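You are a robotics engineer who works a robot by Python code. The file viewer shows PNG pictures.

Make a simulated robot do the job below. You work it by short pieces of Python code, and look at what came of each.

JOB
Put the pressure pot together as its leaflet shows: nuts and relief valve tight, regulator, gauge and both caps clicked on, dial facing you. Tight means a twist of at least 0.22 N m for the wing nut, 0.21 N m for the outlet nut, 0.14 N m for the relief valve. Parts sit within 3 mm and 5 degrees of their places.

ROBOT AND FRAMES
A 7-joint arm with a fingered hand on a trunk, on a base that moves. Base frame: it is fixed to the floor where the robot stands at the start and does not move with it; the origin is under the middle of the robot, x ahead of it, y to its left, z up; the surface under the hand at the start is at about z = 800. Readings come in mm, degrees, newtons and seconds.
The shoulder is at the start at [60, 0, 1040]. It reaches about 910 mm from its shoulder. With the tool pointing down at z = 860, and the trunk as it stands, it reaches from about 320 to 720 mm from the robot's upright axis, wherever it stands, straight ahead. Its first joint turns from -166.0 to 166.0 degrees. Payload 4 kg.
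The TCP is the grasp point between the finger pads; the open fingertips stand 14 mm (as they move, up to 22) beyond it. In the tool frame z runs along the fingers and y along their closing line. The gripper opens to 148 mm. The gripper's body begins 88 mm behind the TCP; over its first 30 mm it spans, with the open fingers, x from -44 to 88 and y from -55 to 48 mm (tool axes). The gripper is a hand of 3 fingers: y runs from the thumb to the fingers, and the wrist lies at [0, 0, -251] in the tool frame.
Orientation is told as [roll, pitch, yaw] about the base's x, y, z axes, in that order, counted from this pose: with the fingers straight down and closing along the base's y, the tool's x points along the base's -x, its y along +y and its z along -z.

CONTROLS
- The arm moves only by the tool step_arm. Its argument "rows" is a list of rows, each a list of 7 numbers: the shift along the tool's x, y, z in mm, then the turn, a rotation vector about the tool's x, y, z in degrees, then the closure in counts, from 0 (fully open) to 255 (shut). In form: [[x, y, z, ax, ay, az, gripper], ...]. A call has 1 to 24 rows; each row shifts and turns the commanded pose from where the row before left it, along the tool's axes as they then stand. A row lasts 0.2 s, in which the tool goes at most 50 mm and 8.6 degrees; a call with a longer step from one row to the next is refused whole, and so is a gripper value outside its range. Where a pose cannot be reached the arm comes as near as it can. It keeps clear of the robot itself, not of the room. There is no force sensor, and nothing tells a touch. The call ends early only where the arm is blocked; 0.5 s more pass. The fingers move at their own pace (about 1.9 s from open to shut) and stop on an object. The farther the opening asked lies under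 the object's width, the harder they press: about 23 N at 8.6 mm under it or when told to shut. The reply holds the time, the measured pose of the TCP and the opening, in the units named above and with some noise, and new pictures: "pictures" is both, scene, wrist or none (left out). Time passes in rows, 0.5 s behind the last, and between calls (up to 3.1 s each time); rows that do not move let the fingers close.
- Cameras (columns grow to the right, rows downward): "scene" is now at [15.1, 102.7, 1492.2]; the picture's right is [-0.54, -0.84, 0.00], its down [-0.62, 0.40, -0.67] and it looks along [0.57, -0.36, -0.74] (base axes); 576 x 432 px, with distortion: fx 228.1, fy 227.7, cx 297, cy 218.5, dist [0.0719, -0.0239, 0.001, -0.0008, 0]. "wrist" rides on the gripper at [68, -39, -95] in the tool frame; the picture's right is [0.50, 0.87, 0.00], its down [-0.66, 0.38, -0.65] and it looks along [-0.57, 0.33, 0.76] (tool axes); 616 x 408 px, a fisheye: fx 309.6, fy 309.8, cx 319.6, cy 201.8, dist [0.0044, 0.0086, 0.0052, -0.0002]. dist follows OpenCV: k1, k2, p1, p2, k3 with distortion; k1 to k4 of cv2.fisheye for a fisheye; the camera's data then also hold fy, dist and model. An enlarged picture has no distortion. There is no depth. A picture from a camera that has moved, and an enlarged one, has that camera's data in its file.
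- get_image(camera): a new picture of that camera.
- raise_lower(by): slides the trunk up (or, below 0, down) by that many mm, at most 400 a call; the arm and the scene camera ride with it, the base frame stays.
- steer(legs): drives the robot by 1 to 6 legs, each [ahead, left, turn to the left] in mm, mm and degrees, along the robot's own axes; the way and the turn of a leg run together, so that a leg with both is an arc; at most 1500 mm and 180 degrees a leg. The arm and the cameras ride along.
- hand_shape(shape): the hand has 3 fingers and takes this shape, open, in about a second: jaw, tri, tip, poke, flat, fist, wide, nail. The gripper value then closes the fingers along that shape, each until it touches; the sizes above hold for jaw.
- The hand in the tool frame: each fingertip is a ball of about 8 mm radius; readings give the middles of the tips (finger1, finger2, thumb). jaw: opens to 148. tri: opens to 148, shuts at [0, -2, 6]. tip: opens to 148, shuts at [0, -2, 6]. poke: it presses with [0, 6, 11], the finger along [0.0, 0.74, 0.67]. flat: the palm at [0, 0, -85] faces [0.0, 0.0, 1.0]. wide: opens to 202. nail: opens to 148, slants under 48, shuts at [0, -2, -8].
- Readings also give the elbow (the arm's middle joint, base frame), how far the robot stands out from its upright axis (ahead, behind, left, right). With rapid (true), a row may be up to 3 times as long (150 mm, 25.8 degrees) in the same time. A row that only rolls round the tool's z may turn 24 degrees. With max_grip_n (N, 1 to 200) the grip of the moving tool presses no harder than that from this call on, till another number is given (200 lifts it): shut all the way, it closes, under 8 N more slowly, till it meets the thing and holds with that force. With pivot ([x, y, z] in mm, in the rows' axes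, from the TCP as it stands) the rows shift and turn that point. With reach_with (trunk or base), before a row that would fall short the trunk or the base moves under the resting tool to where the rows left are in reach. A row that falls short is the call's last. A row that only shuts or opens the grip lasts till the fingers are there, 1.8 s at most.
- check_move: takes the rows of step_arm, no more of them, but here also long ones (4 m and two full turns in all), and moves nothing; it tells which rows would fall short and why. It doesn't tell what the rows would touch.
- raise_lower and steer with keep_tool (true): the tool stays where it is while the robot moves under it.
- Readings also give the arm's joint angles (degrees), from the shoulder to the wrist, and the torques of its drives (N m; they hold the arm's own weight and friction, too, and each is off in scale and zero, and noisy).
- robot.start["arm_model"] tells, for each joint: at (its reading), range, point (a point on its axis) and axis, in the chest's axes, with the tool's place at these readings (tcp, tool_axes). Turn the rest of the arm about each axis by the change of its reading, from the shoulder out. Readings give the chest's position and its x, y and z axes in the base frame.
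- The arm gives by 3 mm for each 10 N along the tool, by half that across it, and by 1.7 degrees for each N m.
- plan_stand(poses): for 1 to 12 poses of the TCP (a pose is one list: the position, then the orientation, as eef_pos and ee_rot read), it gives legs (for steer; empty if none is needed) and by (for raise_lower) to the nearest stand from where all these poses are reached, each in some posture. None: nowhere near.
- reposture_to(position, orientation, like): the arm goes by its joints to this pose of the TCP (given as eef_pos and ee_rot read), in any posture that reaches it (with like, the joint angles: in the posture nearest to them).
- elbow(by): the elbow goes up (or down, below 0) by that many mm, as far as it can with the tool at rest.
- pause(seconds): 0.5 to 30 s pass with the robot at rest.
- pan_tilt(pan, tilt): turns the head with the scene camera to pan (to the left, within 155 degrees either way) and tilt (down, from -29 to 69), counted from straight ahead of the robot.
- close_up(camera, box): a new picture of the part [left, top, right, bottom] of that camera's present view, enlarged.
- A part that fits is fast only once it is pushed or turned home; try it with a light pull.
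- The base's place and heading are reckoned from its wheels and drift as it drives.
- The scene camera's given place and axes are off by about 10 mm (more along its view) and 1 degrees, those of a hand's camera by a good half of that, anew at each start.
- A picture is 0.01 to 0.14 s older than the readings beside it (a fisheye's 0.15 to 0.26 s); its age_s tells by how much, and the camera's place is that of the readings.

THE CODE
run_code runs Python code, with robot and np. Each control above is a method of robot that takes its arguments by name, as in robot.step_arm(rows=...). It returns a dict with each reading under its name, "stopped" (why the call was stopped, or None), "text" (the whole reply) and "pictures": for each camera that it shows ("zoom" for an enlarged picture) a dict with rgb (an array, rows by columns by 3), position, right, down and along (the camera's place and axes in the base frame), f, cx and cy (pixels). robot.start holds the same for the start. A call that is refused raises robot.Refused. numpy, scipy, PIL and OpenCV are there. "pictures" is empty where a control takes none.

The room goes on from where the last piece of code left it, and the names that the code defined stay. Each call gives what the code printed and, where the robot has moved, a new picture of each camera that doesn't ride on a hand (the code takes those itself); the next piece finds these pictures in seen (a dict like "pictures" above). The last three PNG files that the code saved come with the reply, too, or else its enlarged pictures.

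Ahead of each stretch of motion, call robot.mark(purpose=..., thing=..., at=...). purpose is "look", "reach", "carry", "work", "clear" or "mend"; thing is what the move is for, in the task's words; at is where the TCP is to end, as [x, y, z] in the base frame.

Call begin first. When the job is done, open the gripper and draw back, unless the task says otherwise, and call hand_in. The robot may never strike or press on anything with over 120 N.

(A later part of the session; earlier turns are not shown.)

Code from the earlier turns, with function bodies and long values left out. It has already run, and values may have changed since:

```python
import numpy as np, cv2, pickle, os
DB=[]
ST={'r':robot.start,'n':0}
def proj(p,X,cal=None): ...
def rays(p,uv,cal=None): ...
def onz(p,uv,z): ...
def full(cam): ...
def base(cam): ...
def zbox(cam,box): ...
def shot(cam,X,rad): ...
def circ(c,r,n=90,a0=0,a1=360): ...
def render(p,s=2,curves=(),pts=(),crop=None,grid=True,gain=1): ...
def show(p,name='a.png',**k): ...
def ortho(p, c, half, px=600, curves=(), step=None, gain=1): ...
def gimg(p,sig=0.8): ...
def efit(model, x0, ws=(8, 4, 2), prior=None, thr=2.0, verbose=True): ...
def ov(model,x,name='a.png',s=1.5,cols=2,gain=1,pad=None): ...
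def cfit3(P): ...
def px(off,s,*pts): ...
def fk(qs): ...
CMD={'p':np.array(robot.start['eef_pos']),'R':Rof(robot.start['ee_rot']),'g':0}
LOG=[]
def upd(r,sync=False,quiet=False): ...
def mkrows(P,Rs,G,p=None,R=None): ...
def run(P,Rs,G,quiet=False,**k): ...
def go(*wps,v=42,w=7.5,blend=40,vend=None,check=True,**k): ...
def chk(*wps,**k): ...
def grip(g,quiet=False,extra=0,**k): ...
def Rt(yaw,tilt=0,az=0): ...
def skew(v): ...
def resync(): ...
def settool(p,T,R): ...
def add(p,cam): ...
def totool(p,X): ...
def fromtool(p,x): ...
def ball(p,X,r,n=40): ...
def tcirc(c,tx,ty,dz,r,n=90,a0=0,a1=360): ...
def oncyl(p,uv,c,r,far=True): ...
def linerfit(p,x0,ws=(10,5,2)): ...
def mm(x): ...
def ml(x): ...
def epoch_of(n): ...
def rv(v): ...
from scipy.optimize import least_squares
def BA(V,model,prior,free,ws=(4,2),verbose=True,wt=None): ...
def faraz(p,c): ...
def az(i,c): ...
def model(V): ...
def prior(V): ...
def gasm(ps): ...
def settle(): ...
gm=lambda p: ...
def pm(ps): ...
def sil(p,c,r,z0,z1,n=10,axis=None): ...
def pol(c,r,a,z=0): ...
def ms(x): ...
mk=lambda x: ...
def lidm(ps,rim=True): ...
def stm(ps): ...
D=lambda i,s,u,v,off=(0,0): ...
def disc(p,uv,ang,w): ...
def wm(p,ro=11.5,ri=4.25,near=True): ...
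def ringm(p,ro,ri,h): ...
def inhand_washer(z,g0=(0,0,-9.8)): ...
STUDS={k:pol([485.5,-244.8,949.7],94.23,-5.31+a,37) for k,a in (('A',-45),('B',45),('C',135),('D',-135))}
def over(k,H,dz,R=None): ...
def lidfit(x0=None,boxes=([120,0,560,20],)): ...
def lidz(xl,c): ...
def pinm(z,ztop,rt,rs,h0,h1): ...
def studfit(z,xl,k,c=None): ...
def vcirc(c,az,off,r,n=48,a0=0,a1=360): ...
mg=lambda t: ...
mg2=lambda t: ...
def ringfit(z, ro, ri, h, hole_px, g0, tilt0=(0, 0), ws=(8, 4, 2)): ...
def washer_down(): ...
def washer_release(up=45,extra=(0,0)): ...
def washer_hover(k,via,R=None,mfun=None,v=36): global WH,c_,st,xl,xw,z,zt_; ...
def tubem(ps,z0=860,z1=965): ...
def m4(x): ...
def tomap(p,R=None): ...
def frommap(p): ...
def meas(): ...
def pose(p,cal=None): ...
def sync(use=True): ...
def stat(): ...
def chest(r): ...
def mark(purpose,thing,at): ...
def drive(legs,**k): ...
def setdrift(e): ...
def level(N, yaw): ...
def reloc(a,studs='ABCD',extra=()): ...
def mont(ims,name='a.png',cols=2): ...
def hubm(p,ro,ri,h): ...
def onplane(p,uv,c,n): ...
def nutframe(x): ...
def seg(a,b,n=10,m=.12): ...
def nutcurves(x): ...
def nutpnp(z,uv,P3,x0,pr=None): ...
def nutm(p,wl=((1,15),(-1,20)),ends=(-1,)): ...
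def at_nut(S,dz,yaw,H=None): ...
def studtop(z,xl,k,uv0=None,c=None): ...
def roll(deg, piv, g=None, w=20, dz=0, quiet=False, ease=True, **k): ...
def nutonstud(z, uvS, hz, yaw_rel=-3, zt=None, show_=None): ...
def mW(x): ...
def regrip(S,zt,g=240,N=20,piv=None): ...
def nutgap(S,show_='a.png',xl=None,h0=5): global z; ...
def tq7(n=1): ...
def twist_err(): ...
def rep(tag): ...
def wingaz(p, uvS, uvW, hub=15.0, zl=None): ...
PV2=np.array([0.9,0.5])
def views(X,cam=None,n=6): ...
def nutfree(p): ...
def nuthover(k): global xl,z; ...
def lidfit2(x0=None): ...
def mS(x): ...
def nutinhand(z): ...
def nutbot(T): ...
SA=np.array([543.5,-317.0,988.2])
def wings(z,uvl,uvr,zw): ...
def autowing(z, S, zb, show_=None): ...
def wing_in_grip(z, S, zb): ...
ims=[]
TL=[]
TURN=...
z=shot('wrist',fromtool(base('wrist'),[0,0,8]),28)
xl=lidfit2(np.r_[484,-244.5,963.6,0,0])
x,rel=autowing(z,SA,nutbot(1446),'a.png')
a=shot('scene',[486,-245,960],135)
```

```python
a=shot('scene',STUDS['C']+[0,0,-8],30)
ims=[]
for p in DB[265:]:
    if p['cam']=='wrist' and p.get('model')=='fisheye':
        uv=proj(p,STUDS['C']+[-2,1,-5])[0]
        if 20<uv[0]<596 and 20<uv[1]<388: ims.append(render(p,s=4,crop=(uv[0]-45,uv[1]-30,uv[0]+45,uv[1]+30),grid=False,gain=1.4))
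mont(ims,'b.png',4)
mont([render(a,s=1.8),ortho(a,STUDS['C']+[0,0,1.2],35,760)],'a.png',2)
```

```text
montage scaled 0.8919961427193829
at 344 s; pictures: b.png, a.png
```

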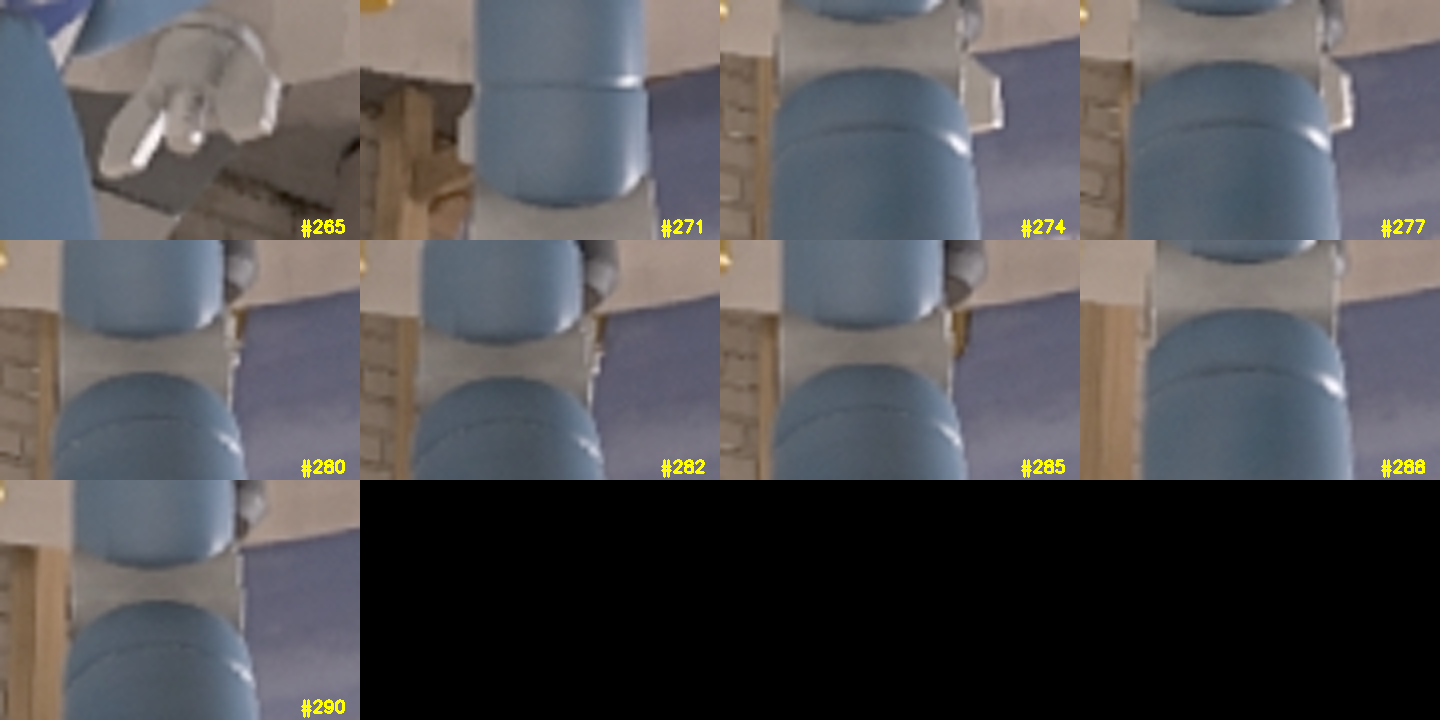

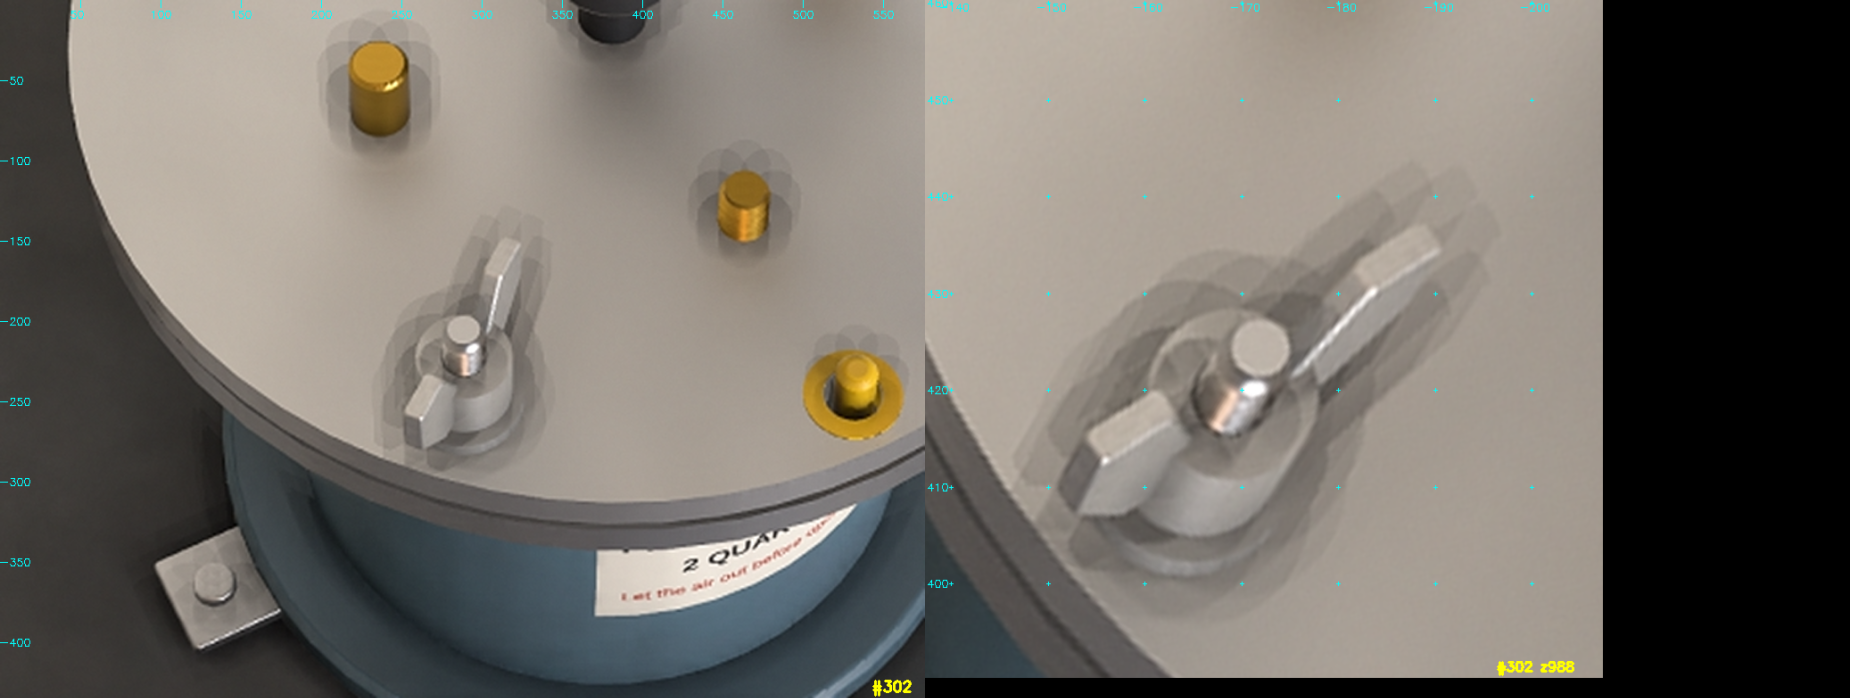

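```python
a0=a; z0=z
r=robot.pause(seconds=4); upd(r,quiet=True)
a=shot('scene',STUDS['C']+[0,0,-8],30); z=shot('wrist',fromtool(base('wrist'),[0,0,8]),28)
x,rel=autowing(z,SA,nutbot(1446)); print('A az',x[3]%180)
def wingC(a,k='C',az0=122,h=1.0):
    S=STUDS[k]
    def m(x):
        f=nutframe([x[0],x[1],S[2]+h-10.4,0,0,x[2]])
        return [(a,circ([x[0],x[1],S[2]],3.0,24),0)]+[(a,f(seg([s*12.5,t,10.4],[s*20.8,t,10.4],10)),0) for s in (1,-1) for t in (1.8,-1.8)]+[(a,f(seg([s*20.8,-1.8,10.4],[s*20.8,1.8,10.4],5,.15)),0) for s in (1,-1)]
    return m
for p in (a0,a):
    m=wingC(p); xc=efit(m,np.r_[424.5,-172.3,122.2],ws=(3,2,1.5))
mont([ortho(a0,STUDS['C']+[0,0,1.2],35,700),ortho(a,STUDS['C']+[0,0,1.2],35,700,curves=[k[1] for k in m(xc)])],'a.png',2)
```

```text
wing rel -54.0 axis [ 544.73 -315.59] protrusion 6.55 score 42 tool [ 0.73  2.   -5.07]
A az 29.702129113143712
fit [ 425.03 -172.35  122.35] n 73 of 74 med 0.30 px in 0.97
fit [ 425.07 -172.43  122.23] n 73 of 74 med 0.27 px in 0.89
at 348 s; pictures: scene, a.png
```

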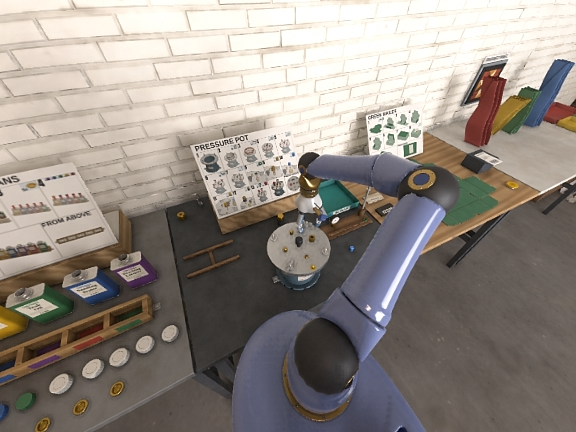

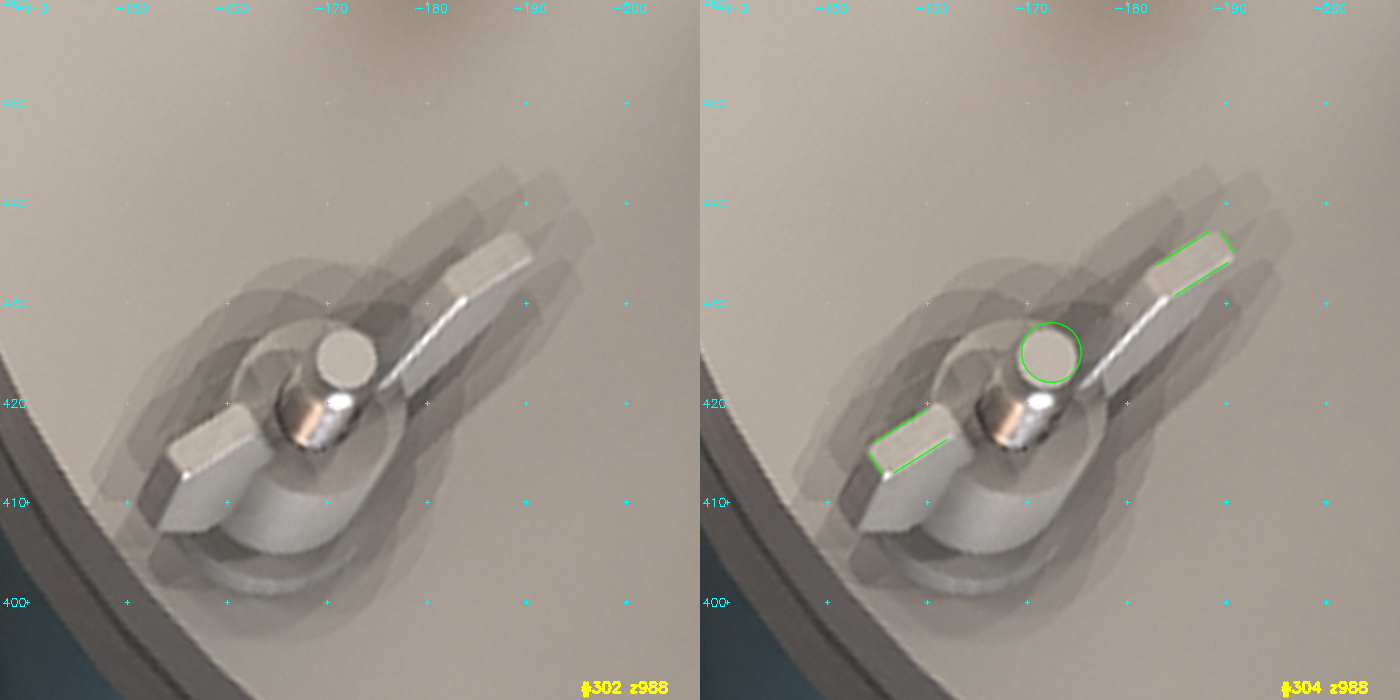

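```python
print({k:v for k,v in ST['r'].items() if k not in('pictures','text')})
B0=np.array([93.5,-79.5])
ids=[p['id'] for p in DB if p['cam']=='wrist' and p.get('model')=='fisheye' and p['id']>=192]
L=[]
for i in ids:
    uv=proj(DB[i],[B0[0]+90,B0[1],780])[0]; o,R=pose(DB[i]); c=(np.r_[B0,780]-o)@R
    if c[2]>0 and 30<uv[0]<590 and 20<uv[1]<390: L.append((i,np.round(uv),np.round(o)))
for l in L: print(l)
```

```text
{'stopped': None, 'clock': 347.8, 'eef_pos': [542.9, -319.4, 980.5], 'ee_rot': [-0.2, -0.2, -36.5], 'finger_gap': 52.9, 'shape': 'tri', 'fingertips': [[31.0, 16.5, 6.7], [-29.1, 17.4, 6.2], [0.2, -34.1, 6.3]], 'joint angles': [-100.4, -55.7, -107.3, 104.1, -58.6, 67.9, -41.0], 'joint torques': [0.13, 14.06, 6.28, -3.75, -0.05, 0.05, 0.0], 'elbow': [238.3, -353.5, 1334.6], 'trunk travel left (down, up)': [-590.0, 0.0], 'robot x, y, heading': [90.7, -81.3, -0.4], 'stands out': [524.0, 326.0, 314.0, 348.0], 'chest position': [93.8, -80.7, 1154.6], 'chest axes': [[1.0, -0.0049, 0.0], [0.0049, 1.0, 0.0001], [0.0, -0.0001, 1.0]], 'head pan, tilt': [-32.7, 47.6]}
(196, array([440., 192.]), array([ 466., -238., 1114.]))
(199, array([375., 231.]), array([ 487., -216., 1085.]))
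(202, array([376., 234.]), array([ 487., -216., 1080.]))
(205, array([376., 238.]), array([ 487., -216., 1072.]))
(208, array([377., 240.]), array([ 487., -216., 1068.]))
(214, array([277., 240.]), array([ 501., -175., 1069.]))
(219, array([377., 239.]), array([ 488., -215., 1070.]))
(222, array([377., 239.]), array([ 488., -216., 1070.]))
(225, array([377., 239.]), array([ 488., -216., 1069.]))
(228, array([426., 224.]), array([ 473., -232., 1069.]))
(231, array([133., 155.]), array([ 474., -114., 1070.]))
(235, array([169., 190.]), array([ 488., -129., 1070.]))
(237, array([210., 217.]), array([ 497., -147., 1070.]))
(239, array([255., 235.]), array([ 501., -166., 1070.]))
(241, array([324., 244.]), array([ 498., -195., 1070.]))
(243, array([393., 235.]), array([ 484., -221., 1070.]))
(246, array([393., 235.]), array([ 484., -221., 1070.]))
(248, array([393., 235.]), array([ 484., -221., 1070.]))
(251, array([186., 202.]), array([ 489., -135., 1069.]))
(253, array([250., 232.]), array([ 499., -162., 1069.]))
(255, array([319., 244.]), array([ 497., -190., 1069.]))
(257, array([192., 205.]), array([ 491., -137., 1069.]))
(265, array([382., 243.]), array([ 453., -371., 1115.]))
(271, array([395., 277.]), array([ 597., -375., 1116.]))
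(274, array([414., 294.]), array([ 590., -378., 1069.]))
(277, array([414., 294.]), array([ 590., -378., 1069.]))
(280, array([413., 292.]), array([ 590., -378., 1073.]))
(282, array([413., 292.]), array([ 590., -378., 1073.]))
(285, array([414., 293.]), array([ 590., -378., 1071.]))
(288, array([409., 295.]), array([ 593., -374., 1069.]))
(290, array([409., 295.]), array([ 593., -374., 1069.]))
at 348 s; pictures: none, as the robot has not moved
```

```python
def ringsat(z_,rs): return [circ([B0[0],B0[1],z_],r,60,-100,100) for r in rs]
ims=[render(DB[i],s=1.5,curves=ringsat(800,(80,120)),gain=1.3) for i in (196,231,248,265)]
mont(ims,'a.png',2)
```

```text
at 348 s; pictures: a.png
```

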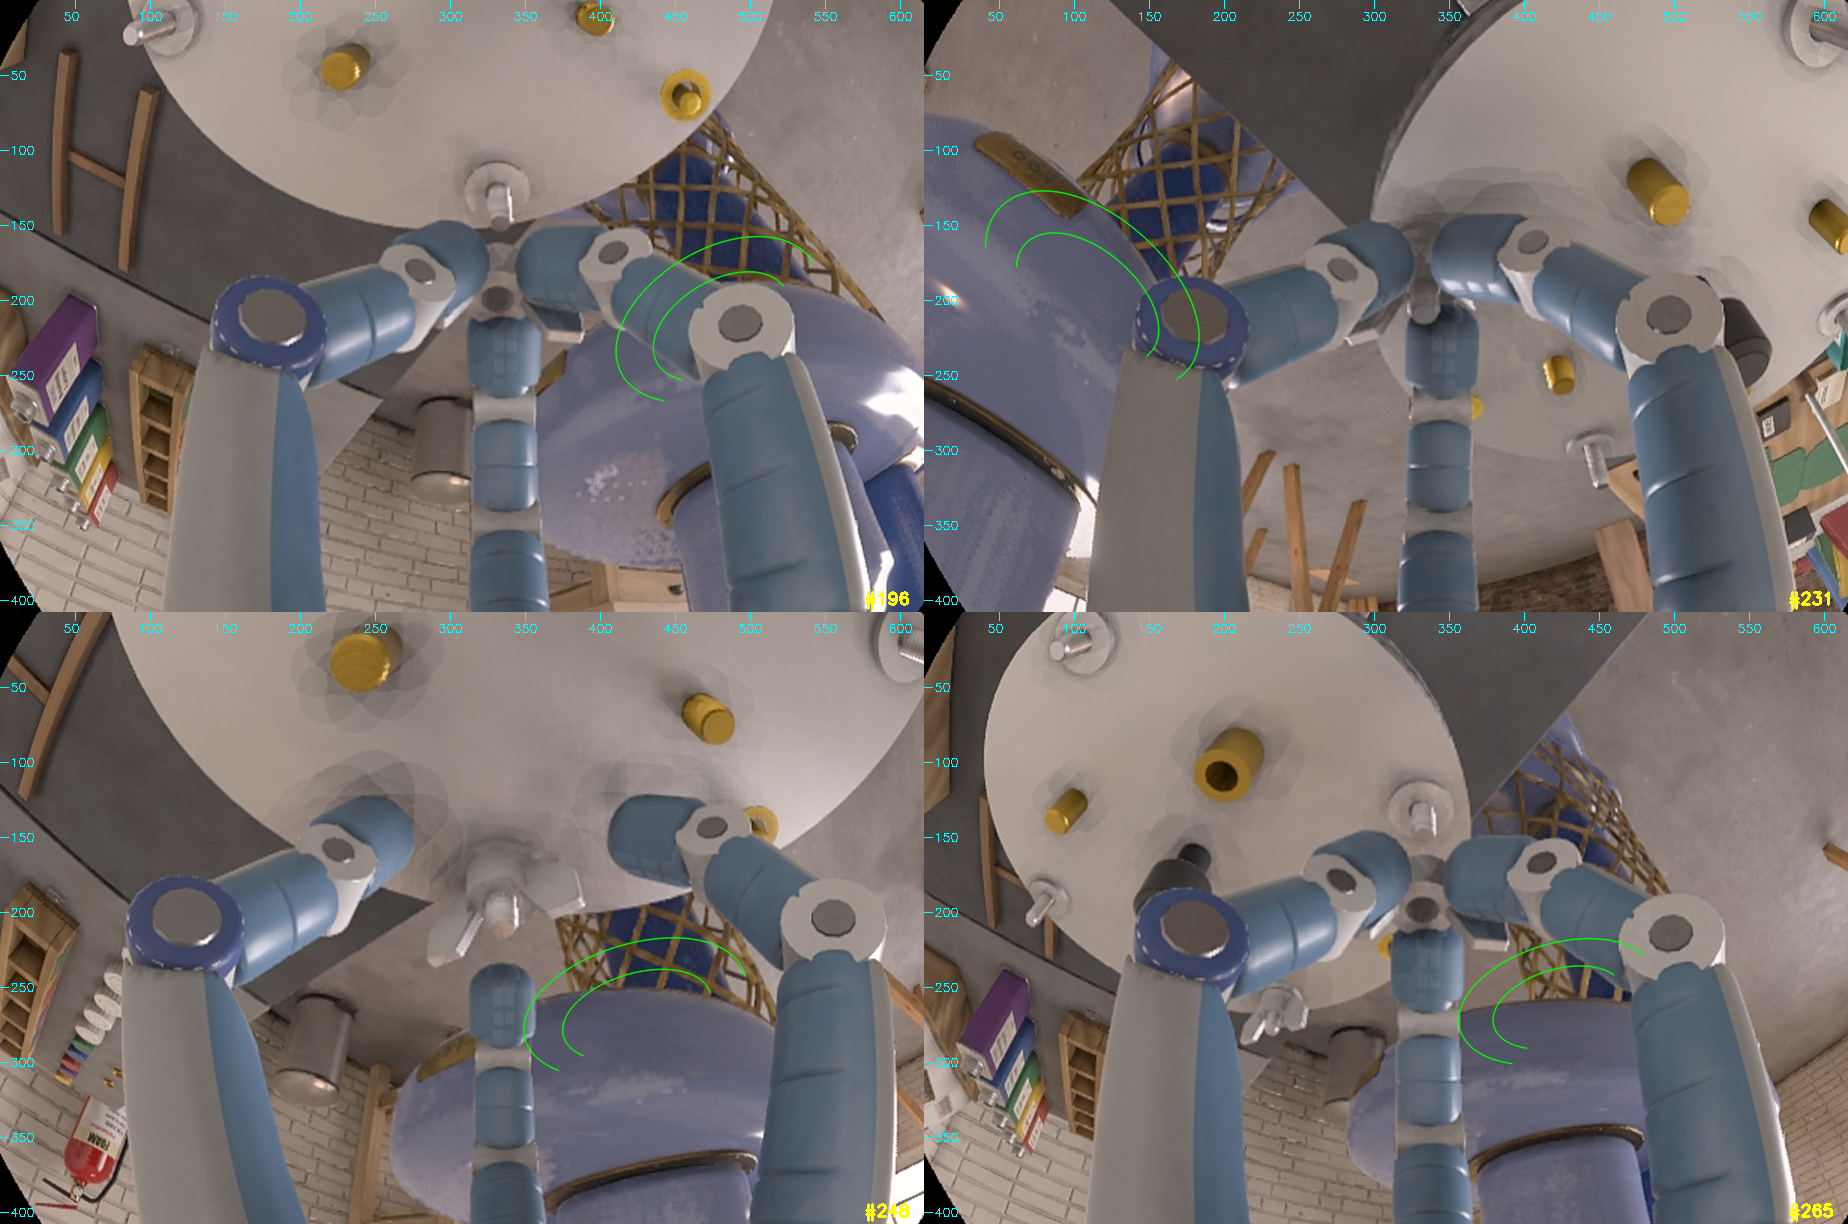

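```python
obs=[(196,(0,0),[(722,135),(868,303)],+1),(231,(924,0),[(1160,82),(1085,160)],-1),(231,(924,0),[(1288,186),(1190,280)],+1),(248,(0,612),[(556,912),(583,985)],-1),(248,(0,612),[(738,918),(758,1003)],+1),(265,(924,612),[(1570,745),(1665,890)],+1),(265,(924,612),[(1508,935),(1530,995)],-1)]
LL=[]
for i,off,pts,s in obs:
    o,d=rays(DB[i],px(off,1.5,*pts))
    for dd in d:
        h=dd[:2]/np.linalg.norm(dd[:2]); v=B0-o[:2]; t=v@h; off_=h[0]*v[1]-h[1]*v[0]
        print(i,s,'offset from axis %.0f'%off_,'z there %.0f'%(o[2]+dd[2]*t/np.linalg.norm(dd[:2])))
        LL.append((o[:2],h,s,o[2]+dd[2]*t/np.linalg.norm(dd[:2])))
s_=least_squares(lambda x:[abs(h[0]*(x[1]-o[1])-h[1]*(x[0]-o[0]))-x[2] for o,h,s,zz in LL],[90,-80,90]); print(s_.x,s_.fun)
a=full('scene')
for uv in [(195,372),(240,352),(350,295),(408,267)]: print(onz(a,uv,800)[0])
show(a,'a.png',s=3,crop=(130,150,430,432))
```

```text
196 1 offset from axis -145 z there 551
196 1 offset from axis -137 z there 887
231 -1 offset from axis 124 z there 467
231 -1 offset from axis 100 z there 673
231 1 offset from axis -140 z there 452
231 1 offset from axis -82 z there 701
248 -1 offset from axis 66 z there 610
248 -1 offset from axis 50 z there 738
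248 1 offset from axis -140 z there 747
248 1 offset from axis -120 z there 844
265 1 offset from axis -190 z there 301
265 1 offset from axis -177 z there 727
265 -1 offset from axis 40 z there 656
265 -1 offset from axis 30 z there 766
[-57.77 -73.75 141.14] [  3.98  -7.23  39.54   5.45  46.37 -35.05  -6.76 -28.13   4.51 -24.02  15.75  -1.57   0.26 -13.1 ]
[365.13 189.29 800.  ]
[340.7   61.46 800.  ]
[ 293.8  -349.26  800.  ]
[ 259.92 -626.47  800.  ]
at 348 s; pictures: a.png
```

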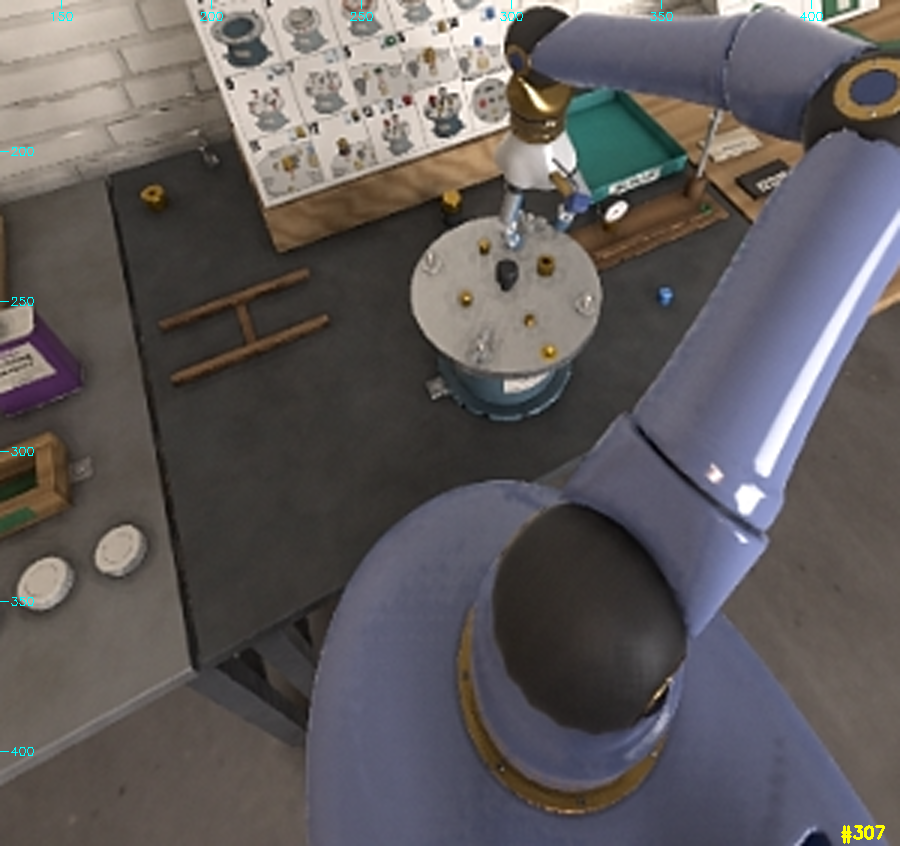

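```python
pts=np.array([(308,840),(308,740),(318,660),(345,590),(390,530),(440,495),(490,480),(530,483),(562,492),(722,615),(800,730),(880,840)])/3+[130,150]
b0,h0=chest(ST['r']); b0=tomap(b0)
for zz in (935,950,965): print(zz,np.round(onz(a,pts,zz)[:,:2]-b0[:2]).astype(int).tolist())
l=zbox('scene',[180,335,260,410]); show(l,'b.png',s=2,gain=1.8,pts=[[398,133,0],[398,133,400],[398,133,750]])
V_=views([400,140,100],n=40); print(V_)
```

```text
935 [[81, 204], [133, 184], [176, 159], [210, 120], [233, 66], [235, 12], [221, -35], [198, -67], [175, -88], [21, -144], [-66, -140], [-137, -139]]
950 [[79, 201], [130, 182], [172, 157], [206, 120], [228, 67], [230, 14], [217, -32], [194, -63], [171, -84], [20, -139], [-64, -134], [-134, -134]]
965 [[77, 199], [127, 180], [168, 156], [201, 119], [223, 68], [225, 16], [212, -29], [189, -59], [167, -80], [20, -133], [-63, -129], [-131, -128]]
[(np.float64(1.35), 11, 'wrist'), (np.float64(1.14), 291, 'wrist'), (np.float64(1.14), 286, 'wrist'), (np.float64(1.14), 283, 'wrist'), (np.float64(1.14), 281, 'wrist'), (np.float64(0.95), 278, 'wrist'), (np.float64(0.95), 276, 'wrist'), (np.float64(0.93), 289, 'wrist'), (np.float64(0.9), 308, 'scene'), (np.float64(0.84), 198, 'wrist'), (np.float64(0.8), 267, 'wrist'), (np.float64(0.79), 273, 'wrist'), (np.float64(0.77), 30, 'wrist'), (np.float64(0.35), 113, 'wrist'), (np.float64(0.35), 110, 'wrist'), (np.float64(0.34), 80, 'wrist'), (np.float64(0.34), 73, 'wrist'), (np.float64(0.34), 71, 'wrist'), (np.float64(0.31), 194, 'wrist'), (np.float64(0.31), 68, 'wrist'), (np.float64(0.31), 9, 'scene'), (np.float64(0.3), 255, 'wrist'), (np.float64(0.3), 248, 'wrist'), (np.float64(0.3), 246, 'wrist'), (np.float64(0.3), 243, 'wrist'), (np.float64(0.3), 241, 'wrist'), (np.float64(0.3), 228, 'wrist'), (np.float64(0.3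), 225, 'wrist'), (np.float64(0.3), 222, 'wrist'), (np.float64(0.3), 219, 'wrist'), (np.float64(0.3), 214, 'wrist'), (np.float64(0.3), 211, 'wrist'), (np.float64(0.3), 208, 'wrist'), (np.float64(0.3), 205, 'wrist'), (np.float64(0.3), 202, 'wrist'), (np.float64(0.3), 193, 'wrist'), (np.float64(0.3), 190, 'wrist'), (np.float64(0.3), 106, 'wrist'), (np.float64(0.3), 101, 'wrist'), (np.float64(0.3), 65, 'wrist')]
at 348 s; pictures: b.png
```

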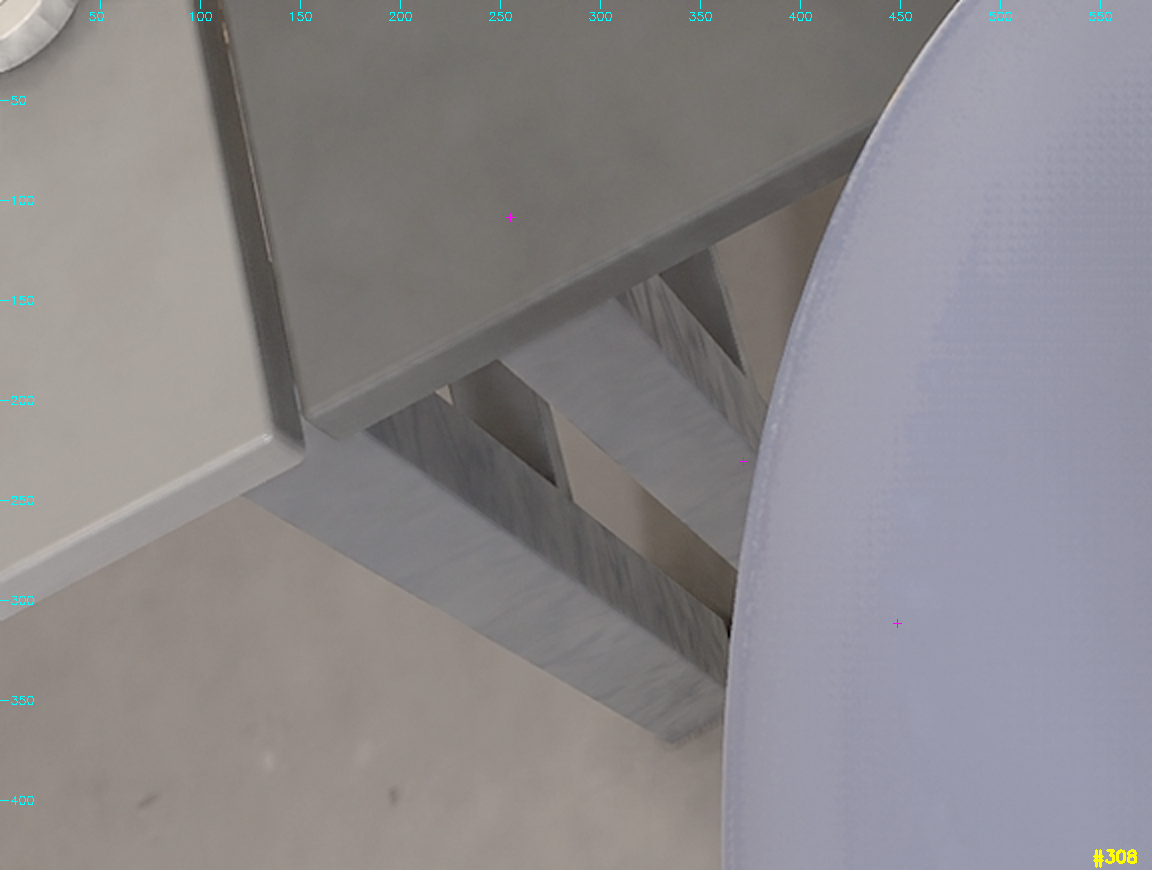

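```python
def dens(P,n=12):
    P=np.array(P,float); Q=np.roll(P,-1,0); return np.vstack([P+(Q-P)*t for t in np.linspace(0,1,n,endpoint=False)])
PLATE=dens([(81,204),(133,184),(176,159),(210,120),(233,66),(235,12),(221,-35),(198,-67),(175,-88),(140,-113),(100,-131),(21,-144),(-66,-140),(-140,-139),(-260,-120),(-260,150),(0,215)])
half=[(264,0),(240,60),(235,125),(200,150),(185,200),(170,232),(150,265),(60,300),(0,314),(-150,314),(-280,240),(-326,100)]
LOW=dens(half+[(x,-y) for x,y in half[::-1]])
TA=np.radians(-5.3); ex=np.array([np.cos(TA),np.sin(TA)]); ey=np.array([-ex[1],ex[0]])
def rectd(P,c,lx,ly):
    u=(P-c)@ex; v=(P-c)@ey
    du=np.maximum(np.maximum(-u,u-lx),-1e9); dv=np.maximum(min(0,ly)-v,v-max(0,ly))
    return np.min(np.where((du>0)|(dv>0),np.hypot(np.maximum(du,0),np.maximum(dv,0)),np.maximum(du,dv)))
def clear(b,h):
    Q=rv([0,0,h])[:2,:2]; Pl=b+PLATE@Q.T; Lo=b+LOW@Q.T
    return (np.min(np.linalg.norm(Pl-[485.5,-244.8],axis=1))-110, rectd(Lo,np.array([394,130]),700,130), rectd(Lo,np.array([340,-604]),700,-140), np.min(np.linalg.norm(Pl-[573,-663],axis=1))-8)
def shoulder(b,h): return np.array(b)+60*np.array([np.cos(np.radians(h)),np.sin(np.radians(h))])
def search(T,xs,ys,hs,m=18,n=5):
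    L=[]
    for h in hs:
        best=None
        for y in ys:
            for x in xs[::-1]:
                if min(clear(np.array([x,y]),h))>=m:
                    d=np.linalg.norm(shoulder([x,y],h)-T)
                    if best is None or d<best[0]: best=(round(d),x,y,h)
                    break
        if best: L.append(best)
    return L
for l in search(np.array([1060,-30]),np.arange(150,330,5.),np.arange(-200,0,10.),range(-20,100,10)): print(l,np.round(clear(np.array(l[1:3]),l[3])))
print()
for l in search(np.array([950,-580]),np.arange(100,400,5.),np.arange(-520,-240,10.),range(-120,50,15)): print(l,np.round(clear(np.array(l[1:3]),l[3])))
```

```text
(847, np.float64(160.0), np.float64(-90.0), -20) [ 22.  19. 250. 500.]
(829, np.float64(175.0), np.float64(-90.0), -10) [ 18.  18. 236. 508.]
(811, np.float64(190.0), np.float64(-70.0), 0) [ 35.  18. 251. 530.]
(787, np.float64(215.0), np.float64(-80.0), 10) [ 25.  20. 226. 519.]
(780, np.float64(225.0), np.float64(-90.0), 20) [ 22.  19. 208. 517.]
(779, np.float64(230.0), np.float64(-100.0), 30) [ 22.  21. 178. 507.]
(770, np.float64(245.0), np.float64(-100.0), 40) [ 21.  24. 166. 495.]
(772, np.float64(250.0), np.float64(-100.0), 50) [ 21.  18. 157. 470.]
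(786, np.float64(245.0), np.float64(-110.0), 60) [ 22.  20. 134. 436.]
(790, np.float64(250.0), np.float64(-100.0), 70) [ 20.  22. 160. 400.]
(815, np.float64(235.0), np.float64(-100.0), 80) [ 22.  18. 173. 382.]
(845, np.float64(215.0), np.float64(-110.0), 90) [ 21.  47. 170. 369.]

(621, np.float64(395.0), np.float64(-320.0), -120) [ 32.  99.  22. 152.]
(836, np.float64(145.0), np.float64(-360.0), -105) [ 20. 212.  23. 297.]
(791, np.float64(170.0), np.float64(-390.0), -90) [ 23. 223.  19. 252.]
(773, np.float64(175.0), np.float64(-380.0), -75) [ 19. 187.  22. 243.]
(763, np.float64(170.0), np.float64(-390.0), -60) [ 24. 215.  21. 238.]
(583, np.float64(395.0), np.float64(-260.0), -45) [ 21.  29.  55. 219.]
(576, np.float64(395.0), np.float64(-270.0), -30) [ 23.  50.  34. 231.]
(573, np.float64(395.0), np.float64(-280.0), -15) [ 27.  82.  20. 240.]
(584, np.float64(395.0), np.float64(-270.0), 0) [ 31.  86.  20. 265.]
(796, np.float64(135.0), np.float64(-350.0), 15) [ 21. 260.  25. 356.]
(800, np.float64(145.0), np.float64(-340.0), 30) [ 22. 267.  20. 371.]
(805, np.float64(170.0), np.float64(-300.0), 45) [ 20. 228.  22. 390.]
at 348 s; pictures: none, as the robot has not moved
```

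```python
s3=shot('scene',[1050,0,815],60); print(views([1060,-30,815],n=8)); print(views([965,-540,815],n=10))
s4=shot('scene',[950,-570,825],60)
show(s3,'a.png',s=2.5,gain=1.4); show(s4,'b.png',s=2.5,gain=1.4)
```

```text
[(np.float64(3.45), 52, 'wrist'), (np.float64(1.99), 309, 'scene'), (np.float64(1.97), 77, 'scene'), (np.float64(1.88), 33, 'wrist'), (np.float64(1.72), 7, 'wrist'), (np.float64(1.54), 42, 'wrist'), (np.float64(1.46), 32, 'scene'), (np.float64(1.46), 6, 'scene')]
[(np.float64(3.64), 134, 'wrist'), (np.float64(1.49), 40, 'scene'), (np.float64(1.44), 26, 'scene'), (np.float64(1.32), 39, 'scene'), (np.float64(1.05), 36, 'wrist'), (np.float64(0.76), 8, 'scene'), (np.float64(0.64), 147, 'wrist'), (np.float64(0.64), 41, 'scene'), (np.float64(0.63), 160, 'wrist'), (np.float64(0.63), 158, 'wrist')]
at 348 s; pictures: a.png, b.png
```

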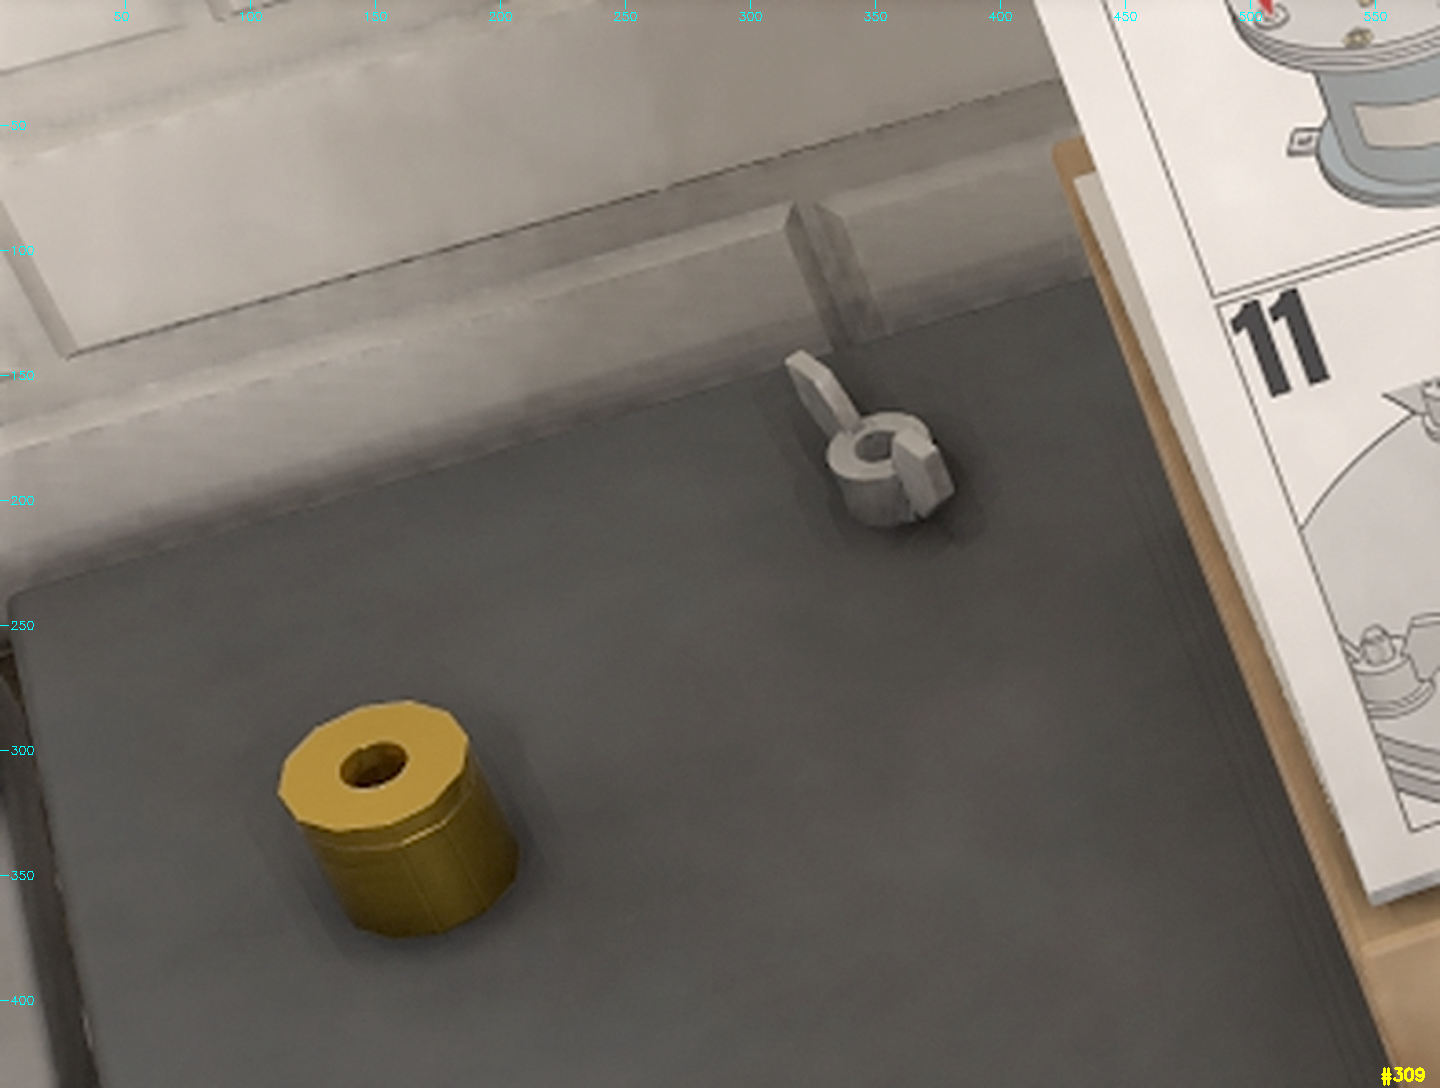

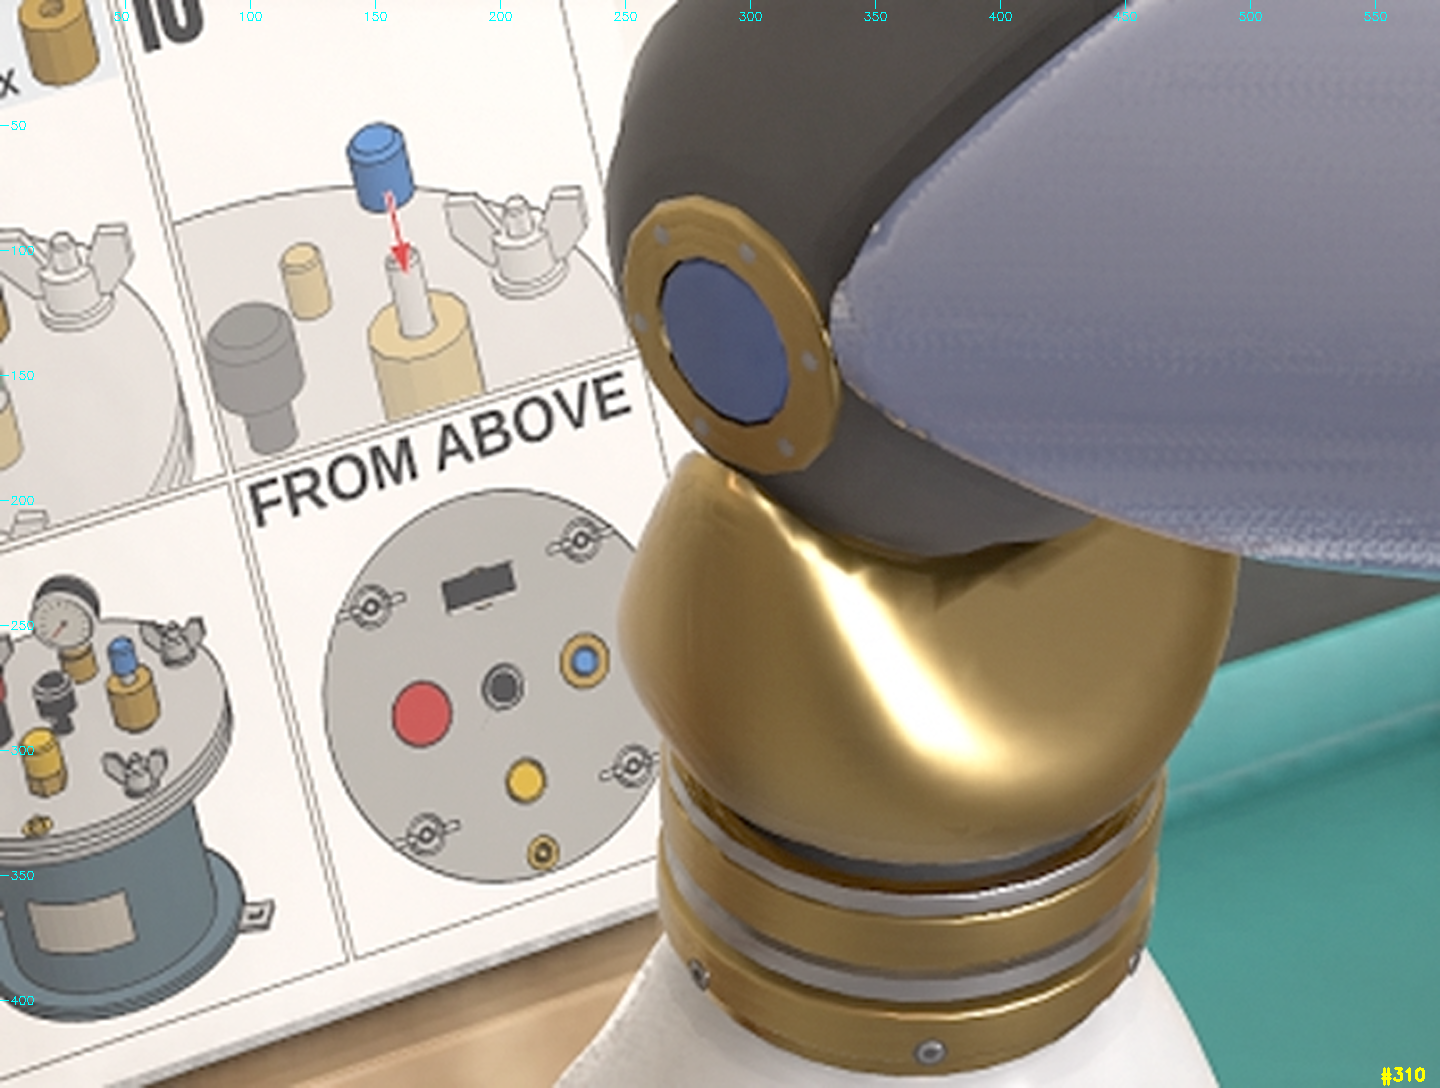

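```python
P=lambda *u:px(0,2.5,*u)
print('hub',onz(s3,P((879,445)),812.1)); W=onz(s3,P((795,355),(925,452)),822.5); print(W,np.degrees(np.arctan2(*(W[0]-W[1])[[1,0]])),np.linalg.norm(W[0]-W[1]))
print('table back edge',onz(s3,P((10,597),(500,455),(1085,277)),800))
print('block base left',onz(s3,P((1088,280),(1395,1070)),800),'block top',onz(s3,P((1055,147),(1365,947)),890))
c=onz(s3,P((374,765)),825)[0]; print('outlet',c)
xo=efit(lambda x:[(s3,circ(x[:3],x[3],60),0),(s3,circ(x[:3],x[4],30),0),(s3,circ([x[0],x[1],800],x[3],30,110,250),0)],np.r_[c,14,5],ws=(8,4,2))
ims=[]
for i in (40,26,39,36):
    uv=proj(DB[i],[955,-560,820])[0]; k=DB[i]['f']/np.linalg.norm(pose(DB[i])[0]-[955,-560,820]); h=75*k
    ims.append(render(DB[i],s=440/h,crop=(uv[0]-h,uv[1]-.7*h,uv[0]+h,uv[1]+.7*h),gain=1.3))
mont(ims,'a.png',2)
```

```text
hub [[1061.1   -31.58  812.1 ]]
[[1080.72  -25.02  822.5 ]
 [1042.33  -37.39  822.5 ]] 17.85482859348553 40.33273856526484
table back edge [[1118.85  113.68  800.  ]
 [1110.15   28.22  800.  ]
 [1101.6   -80.03  800.  ]]
block base left [[1100.45  -80.24  800.  ]
 [ 875.12  -60.28  800.  ]] block top [[1026.28  -75.02  890.  ]
 [ 815.53  -55.89  890.  ]]
outlet [1011.49   67.07  825.  ]
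fit [1008.36   67.04  827.79   15.2     5.48] n 120 of 120 med 0.24 px in 0.88
at 348 s; pictures: a.png
```

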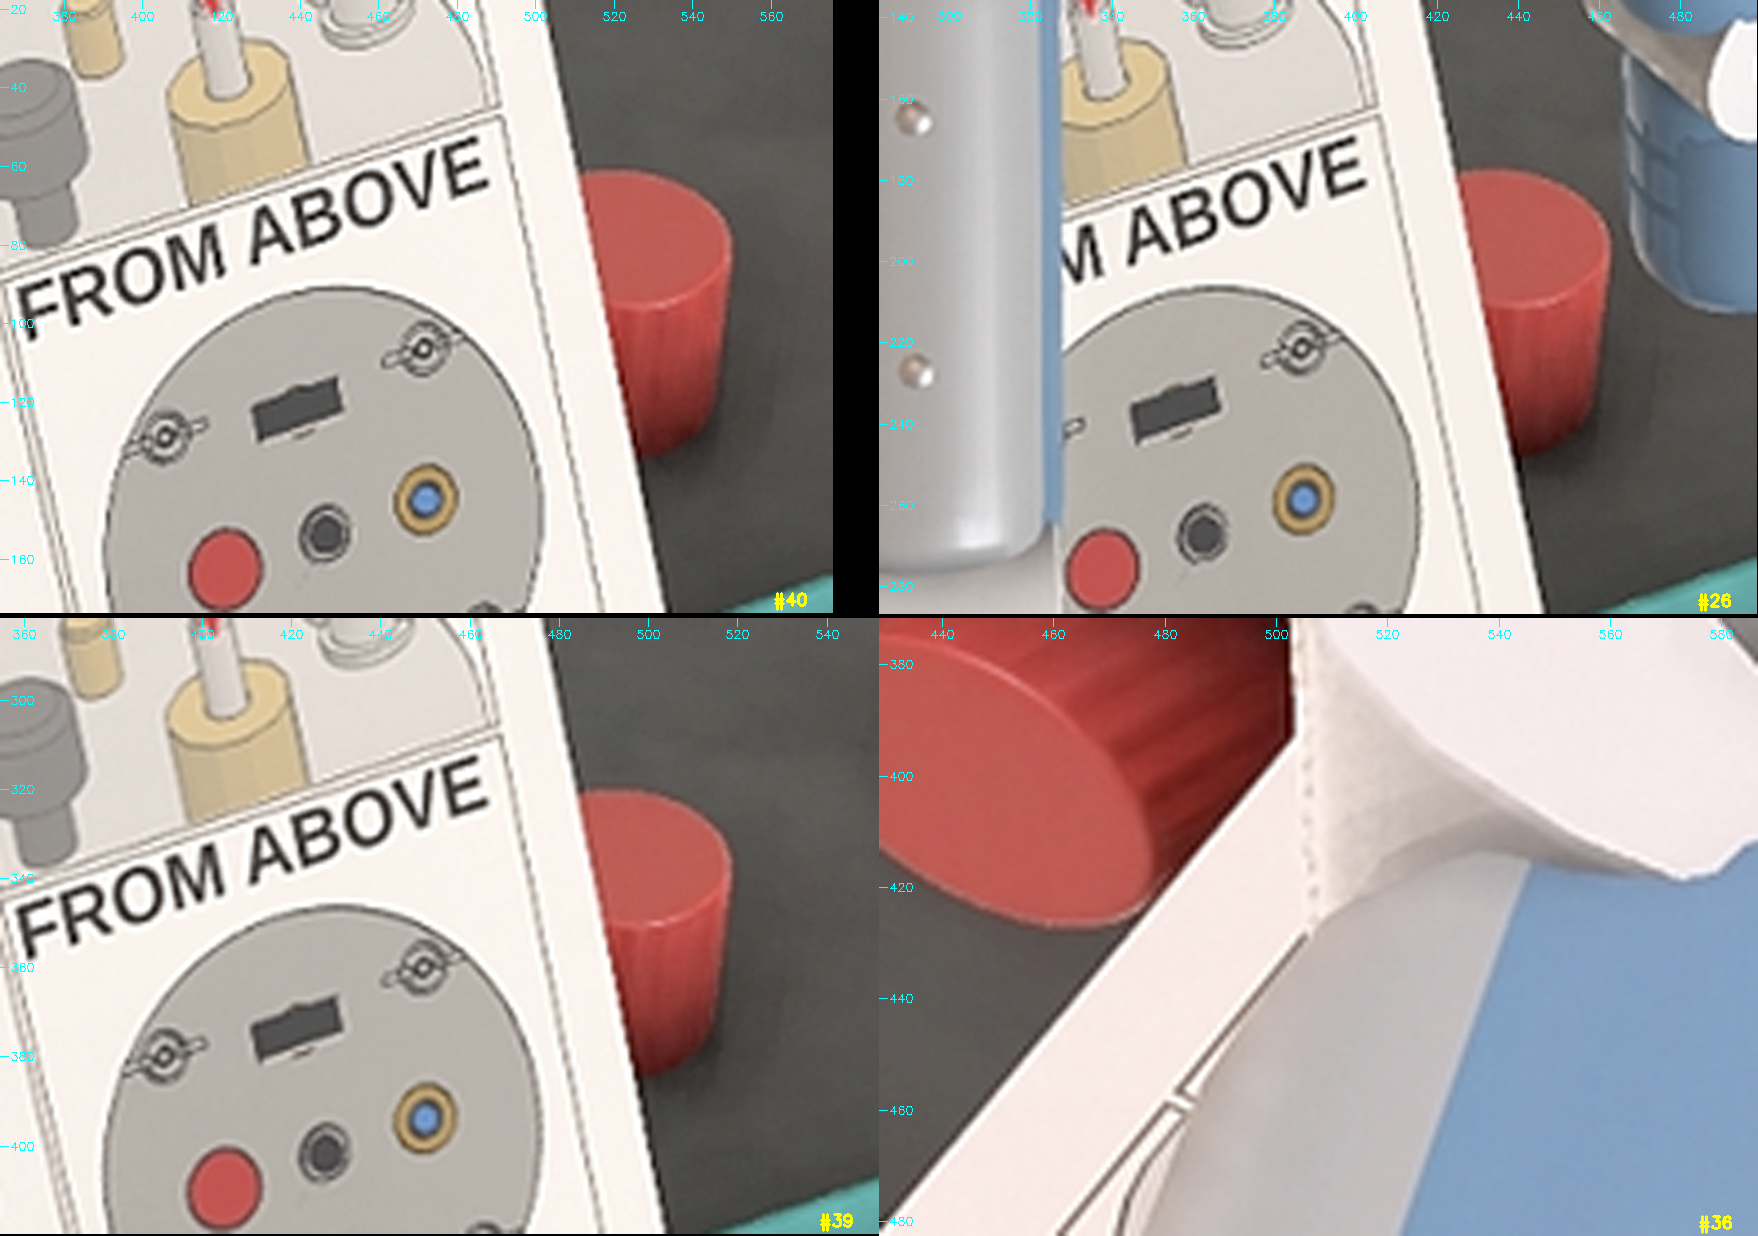

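```python
def basepos(p):
    # base pose when picture p was taken, from the log
    l=LOG[min(max(p['n']-1,0),len(LOG)-1)] if p['n']>0 else robot.start
    b,h=chest(l); return b,h
L=[]
for p in DB:
    if p['cam']!='wrist' or p.get('model')!='fisheye': continue
    b,h=basepos(p); X=b+rv([0,0,h])@np.array([230,60,100.]); o,R=pose(p); c=(X-o)@R; uv=proj(p,X)[0]
    if c[2]>0 and 20<uv[0]<596 and 10<uv[1]<400:
        d=X-o; t=(800-o[2])/d[2]; q=o+d*t; edge=302+0.093*(q[1]+581)
        if q[0]<edge-10: L.append((p['id'],np.round(b[:2]),np.round(o),np.round(uv)))
for l in L: print(l)
```

```text
at 348 s; pictures: none, as the robot has not moved
```

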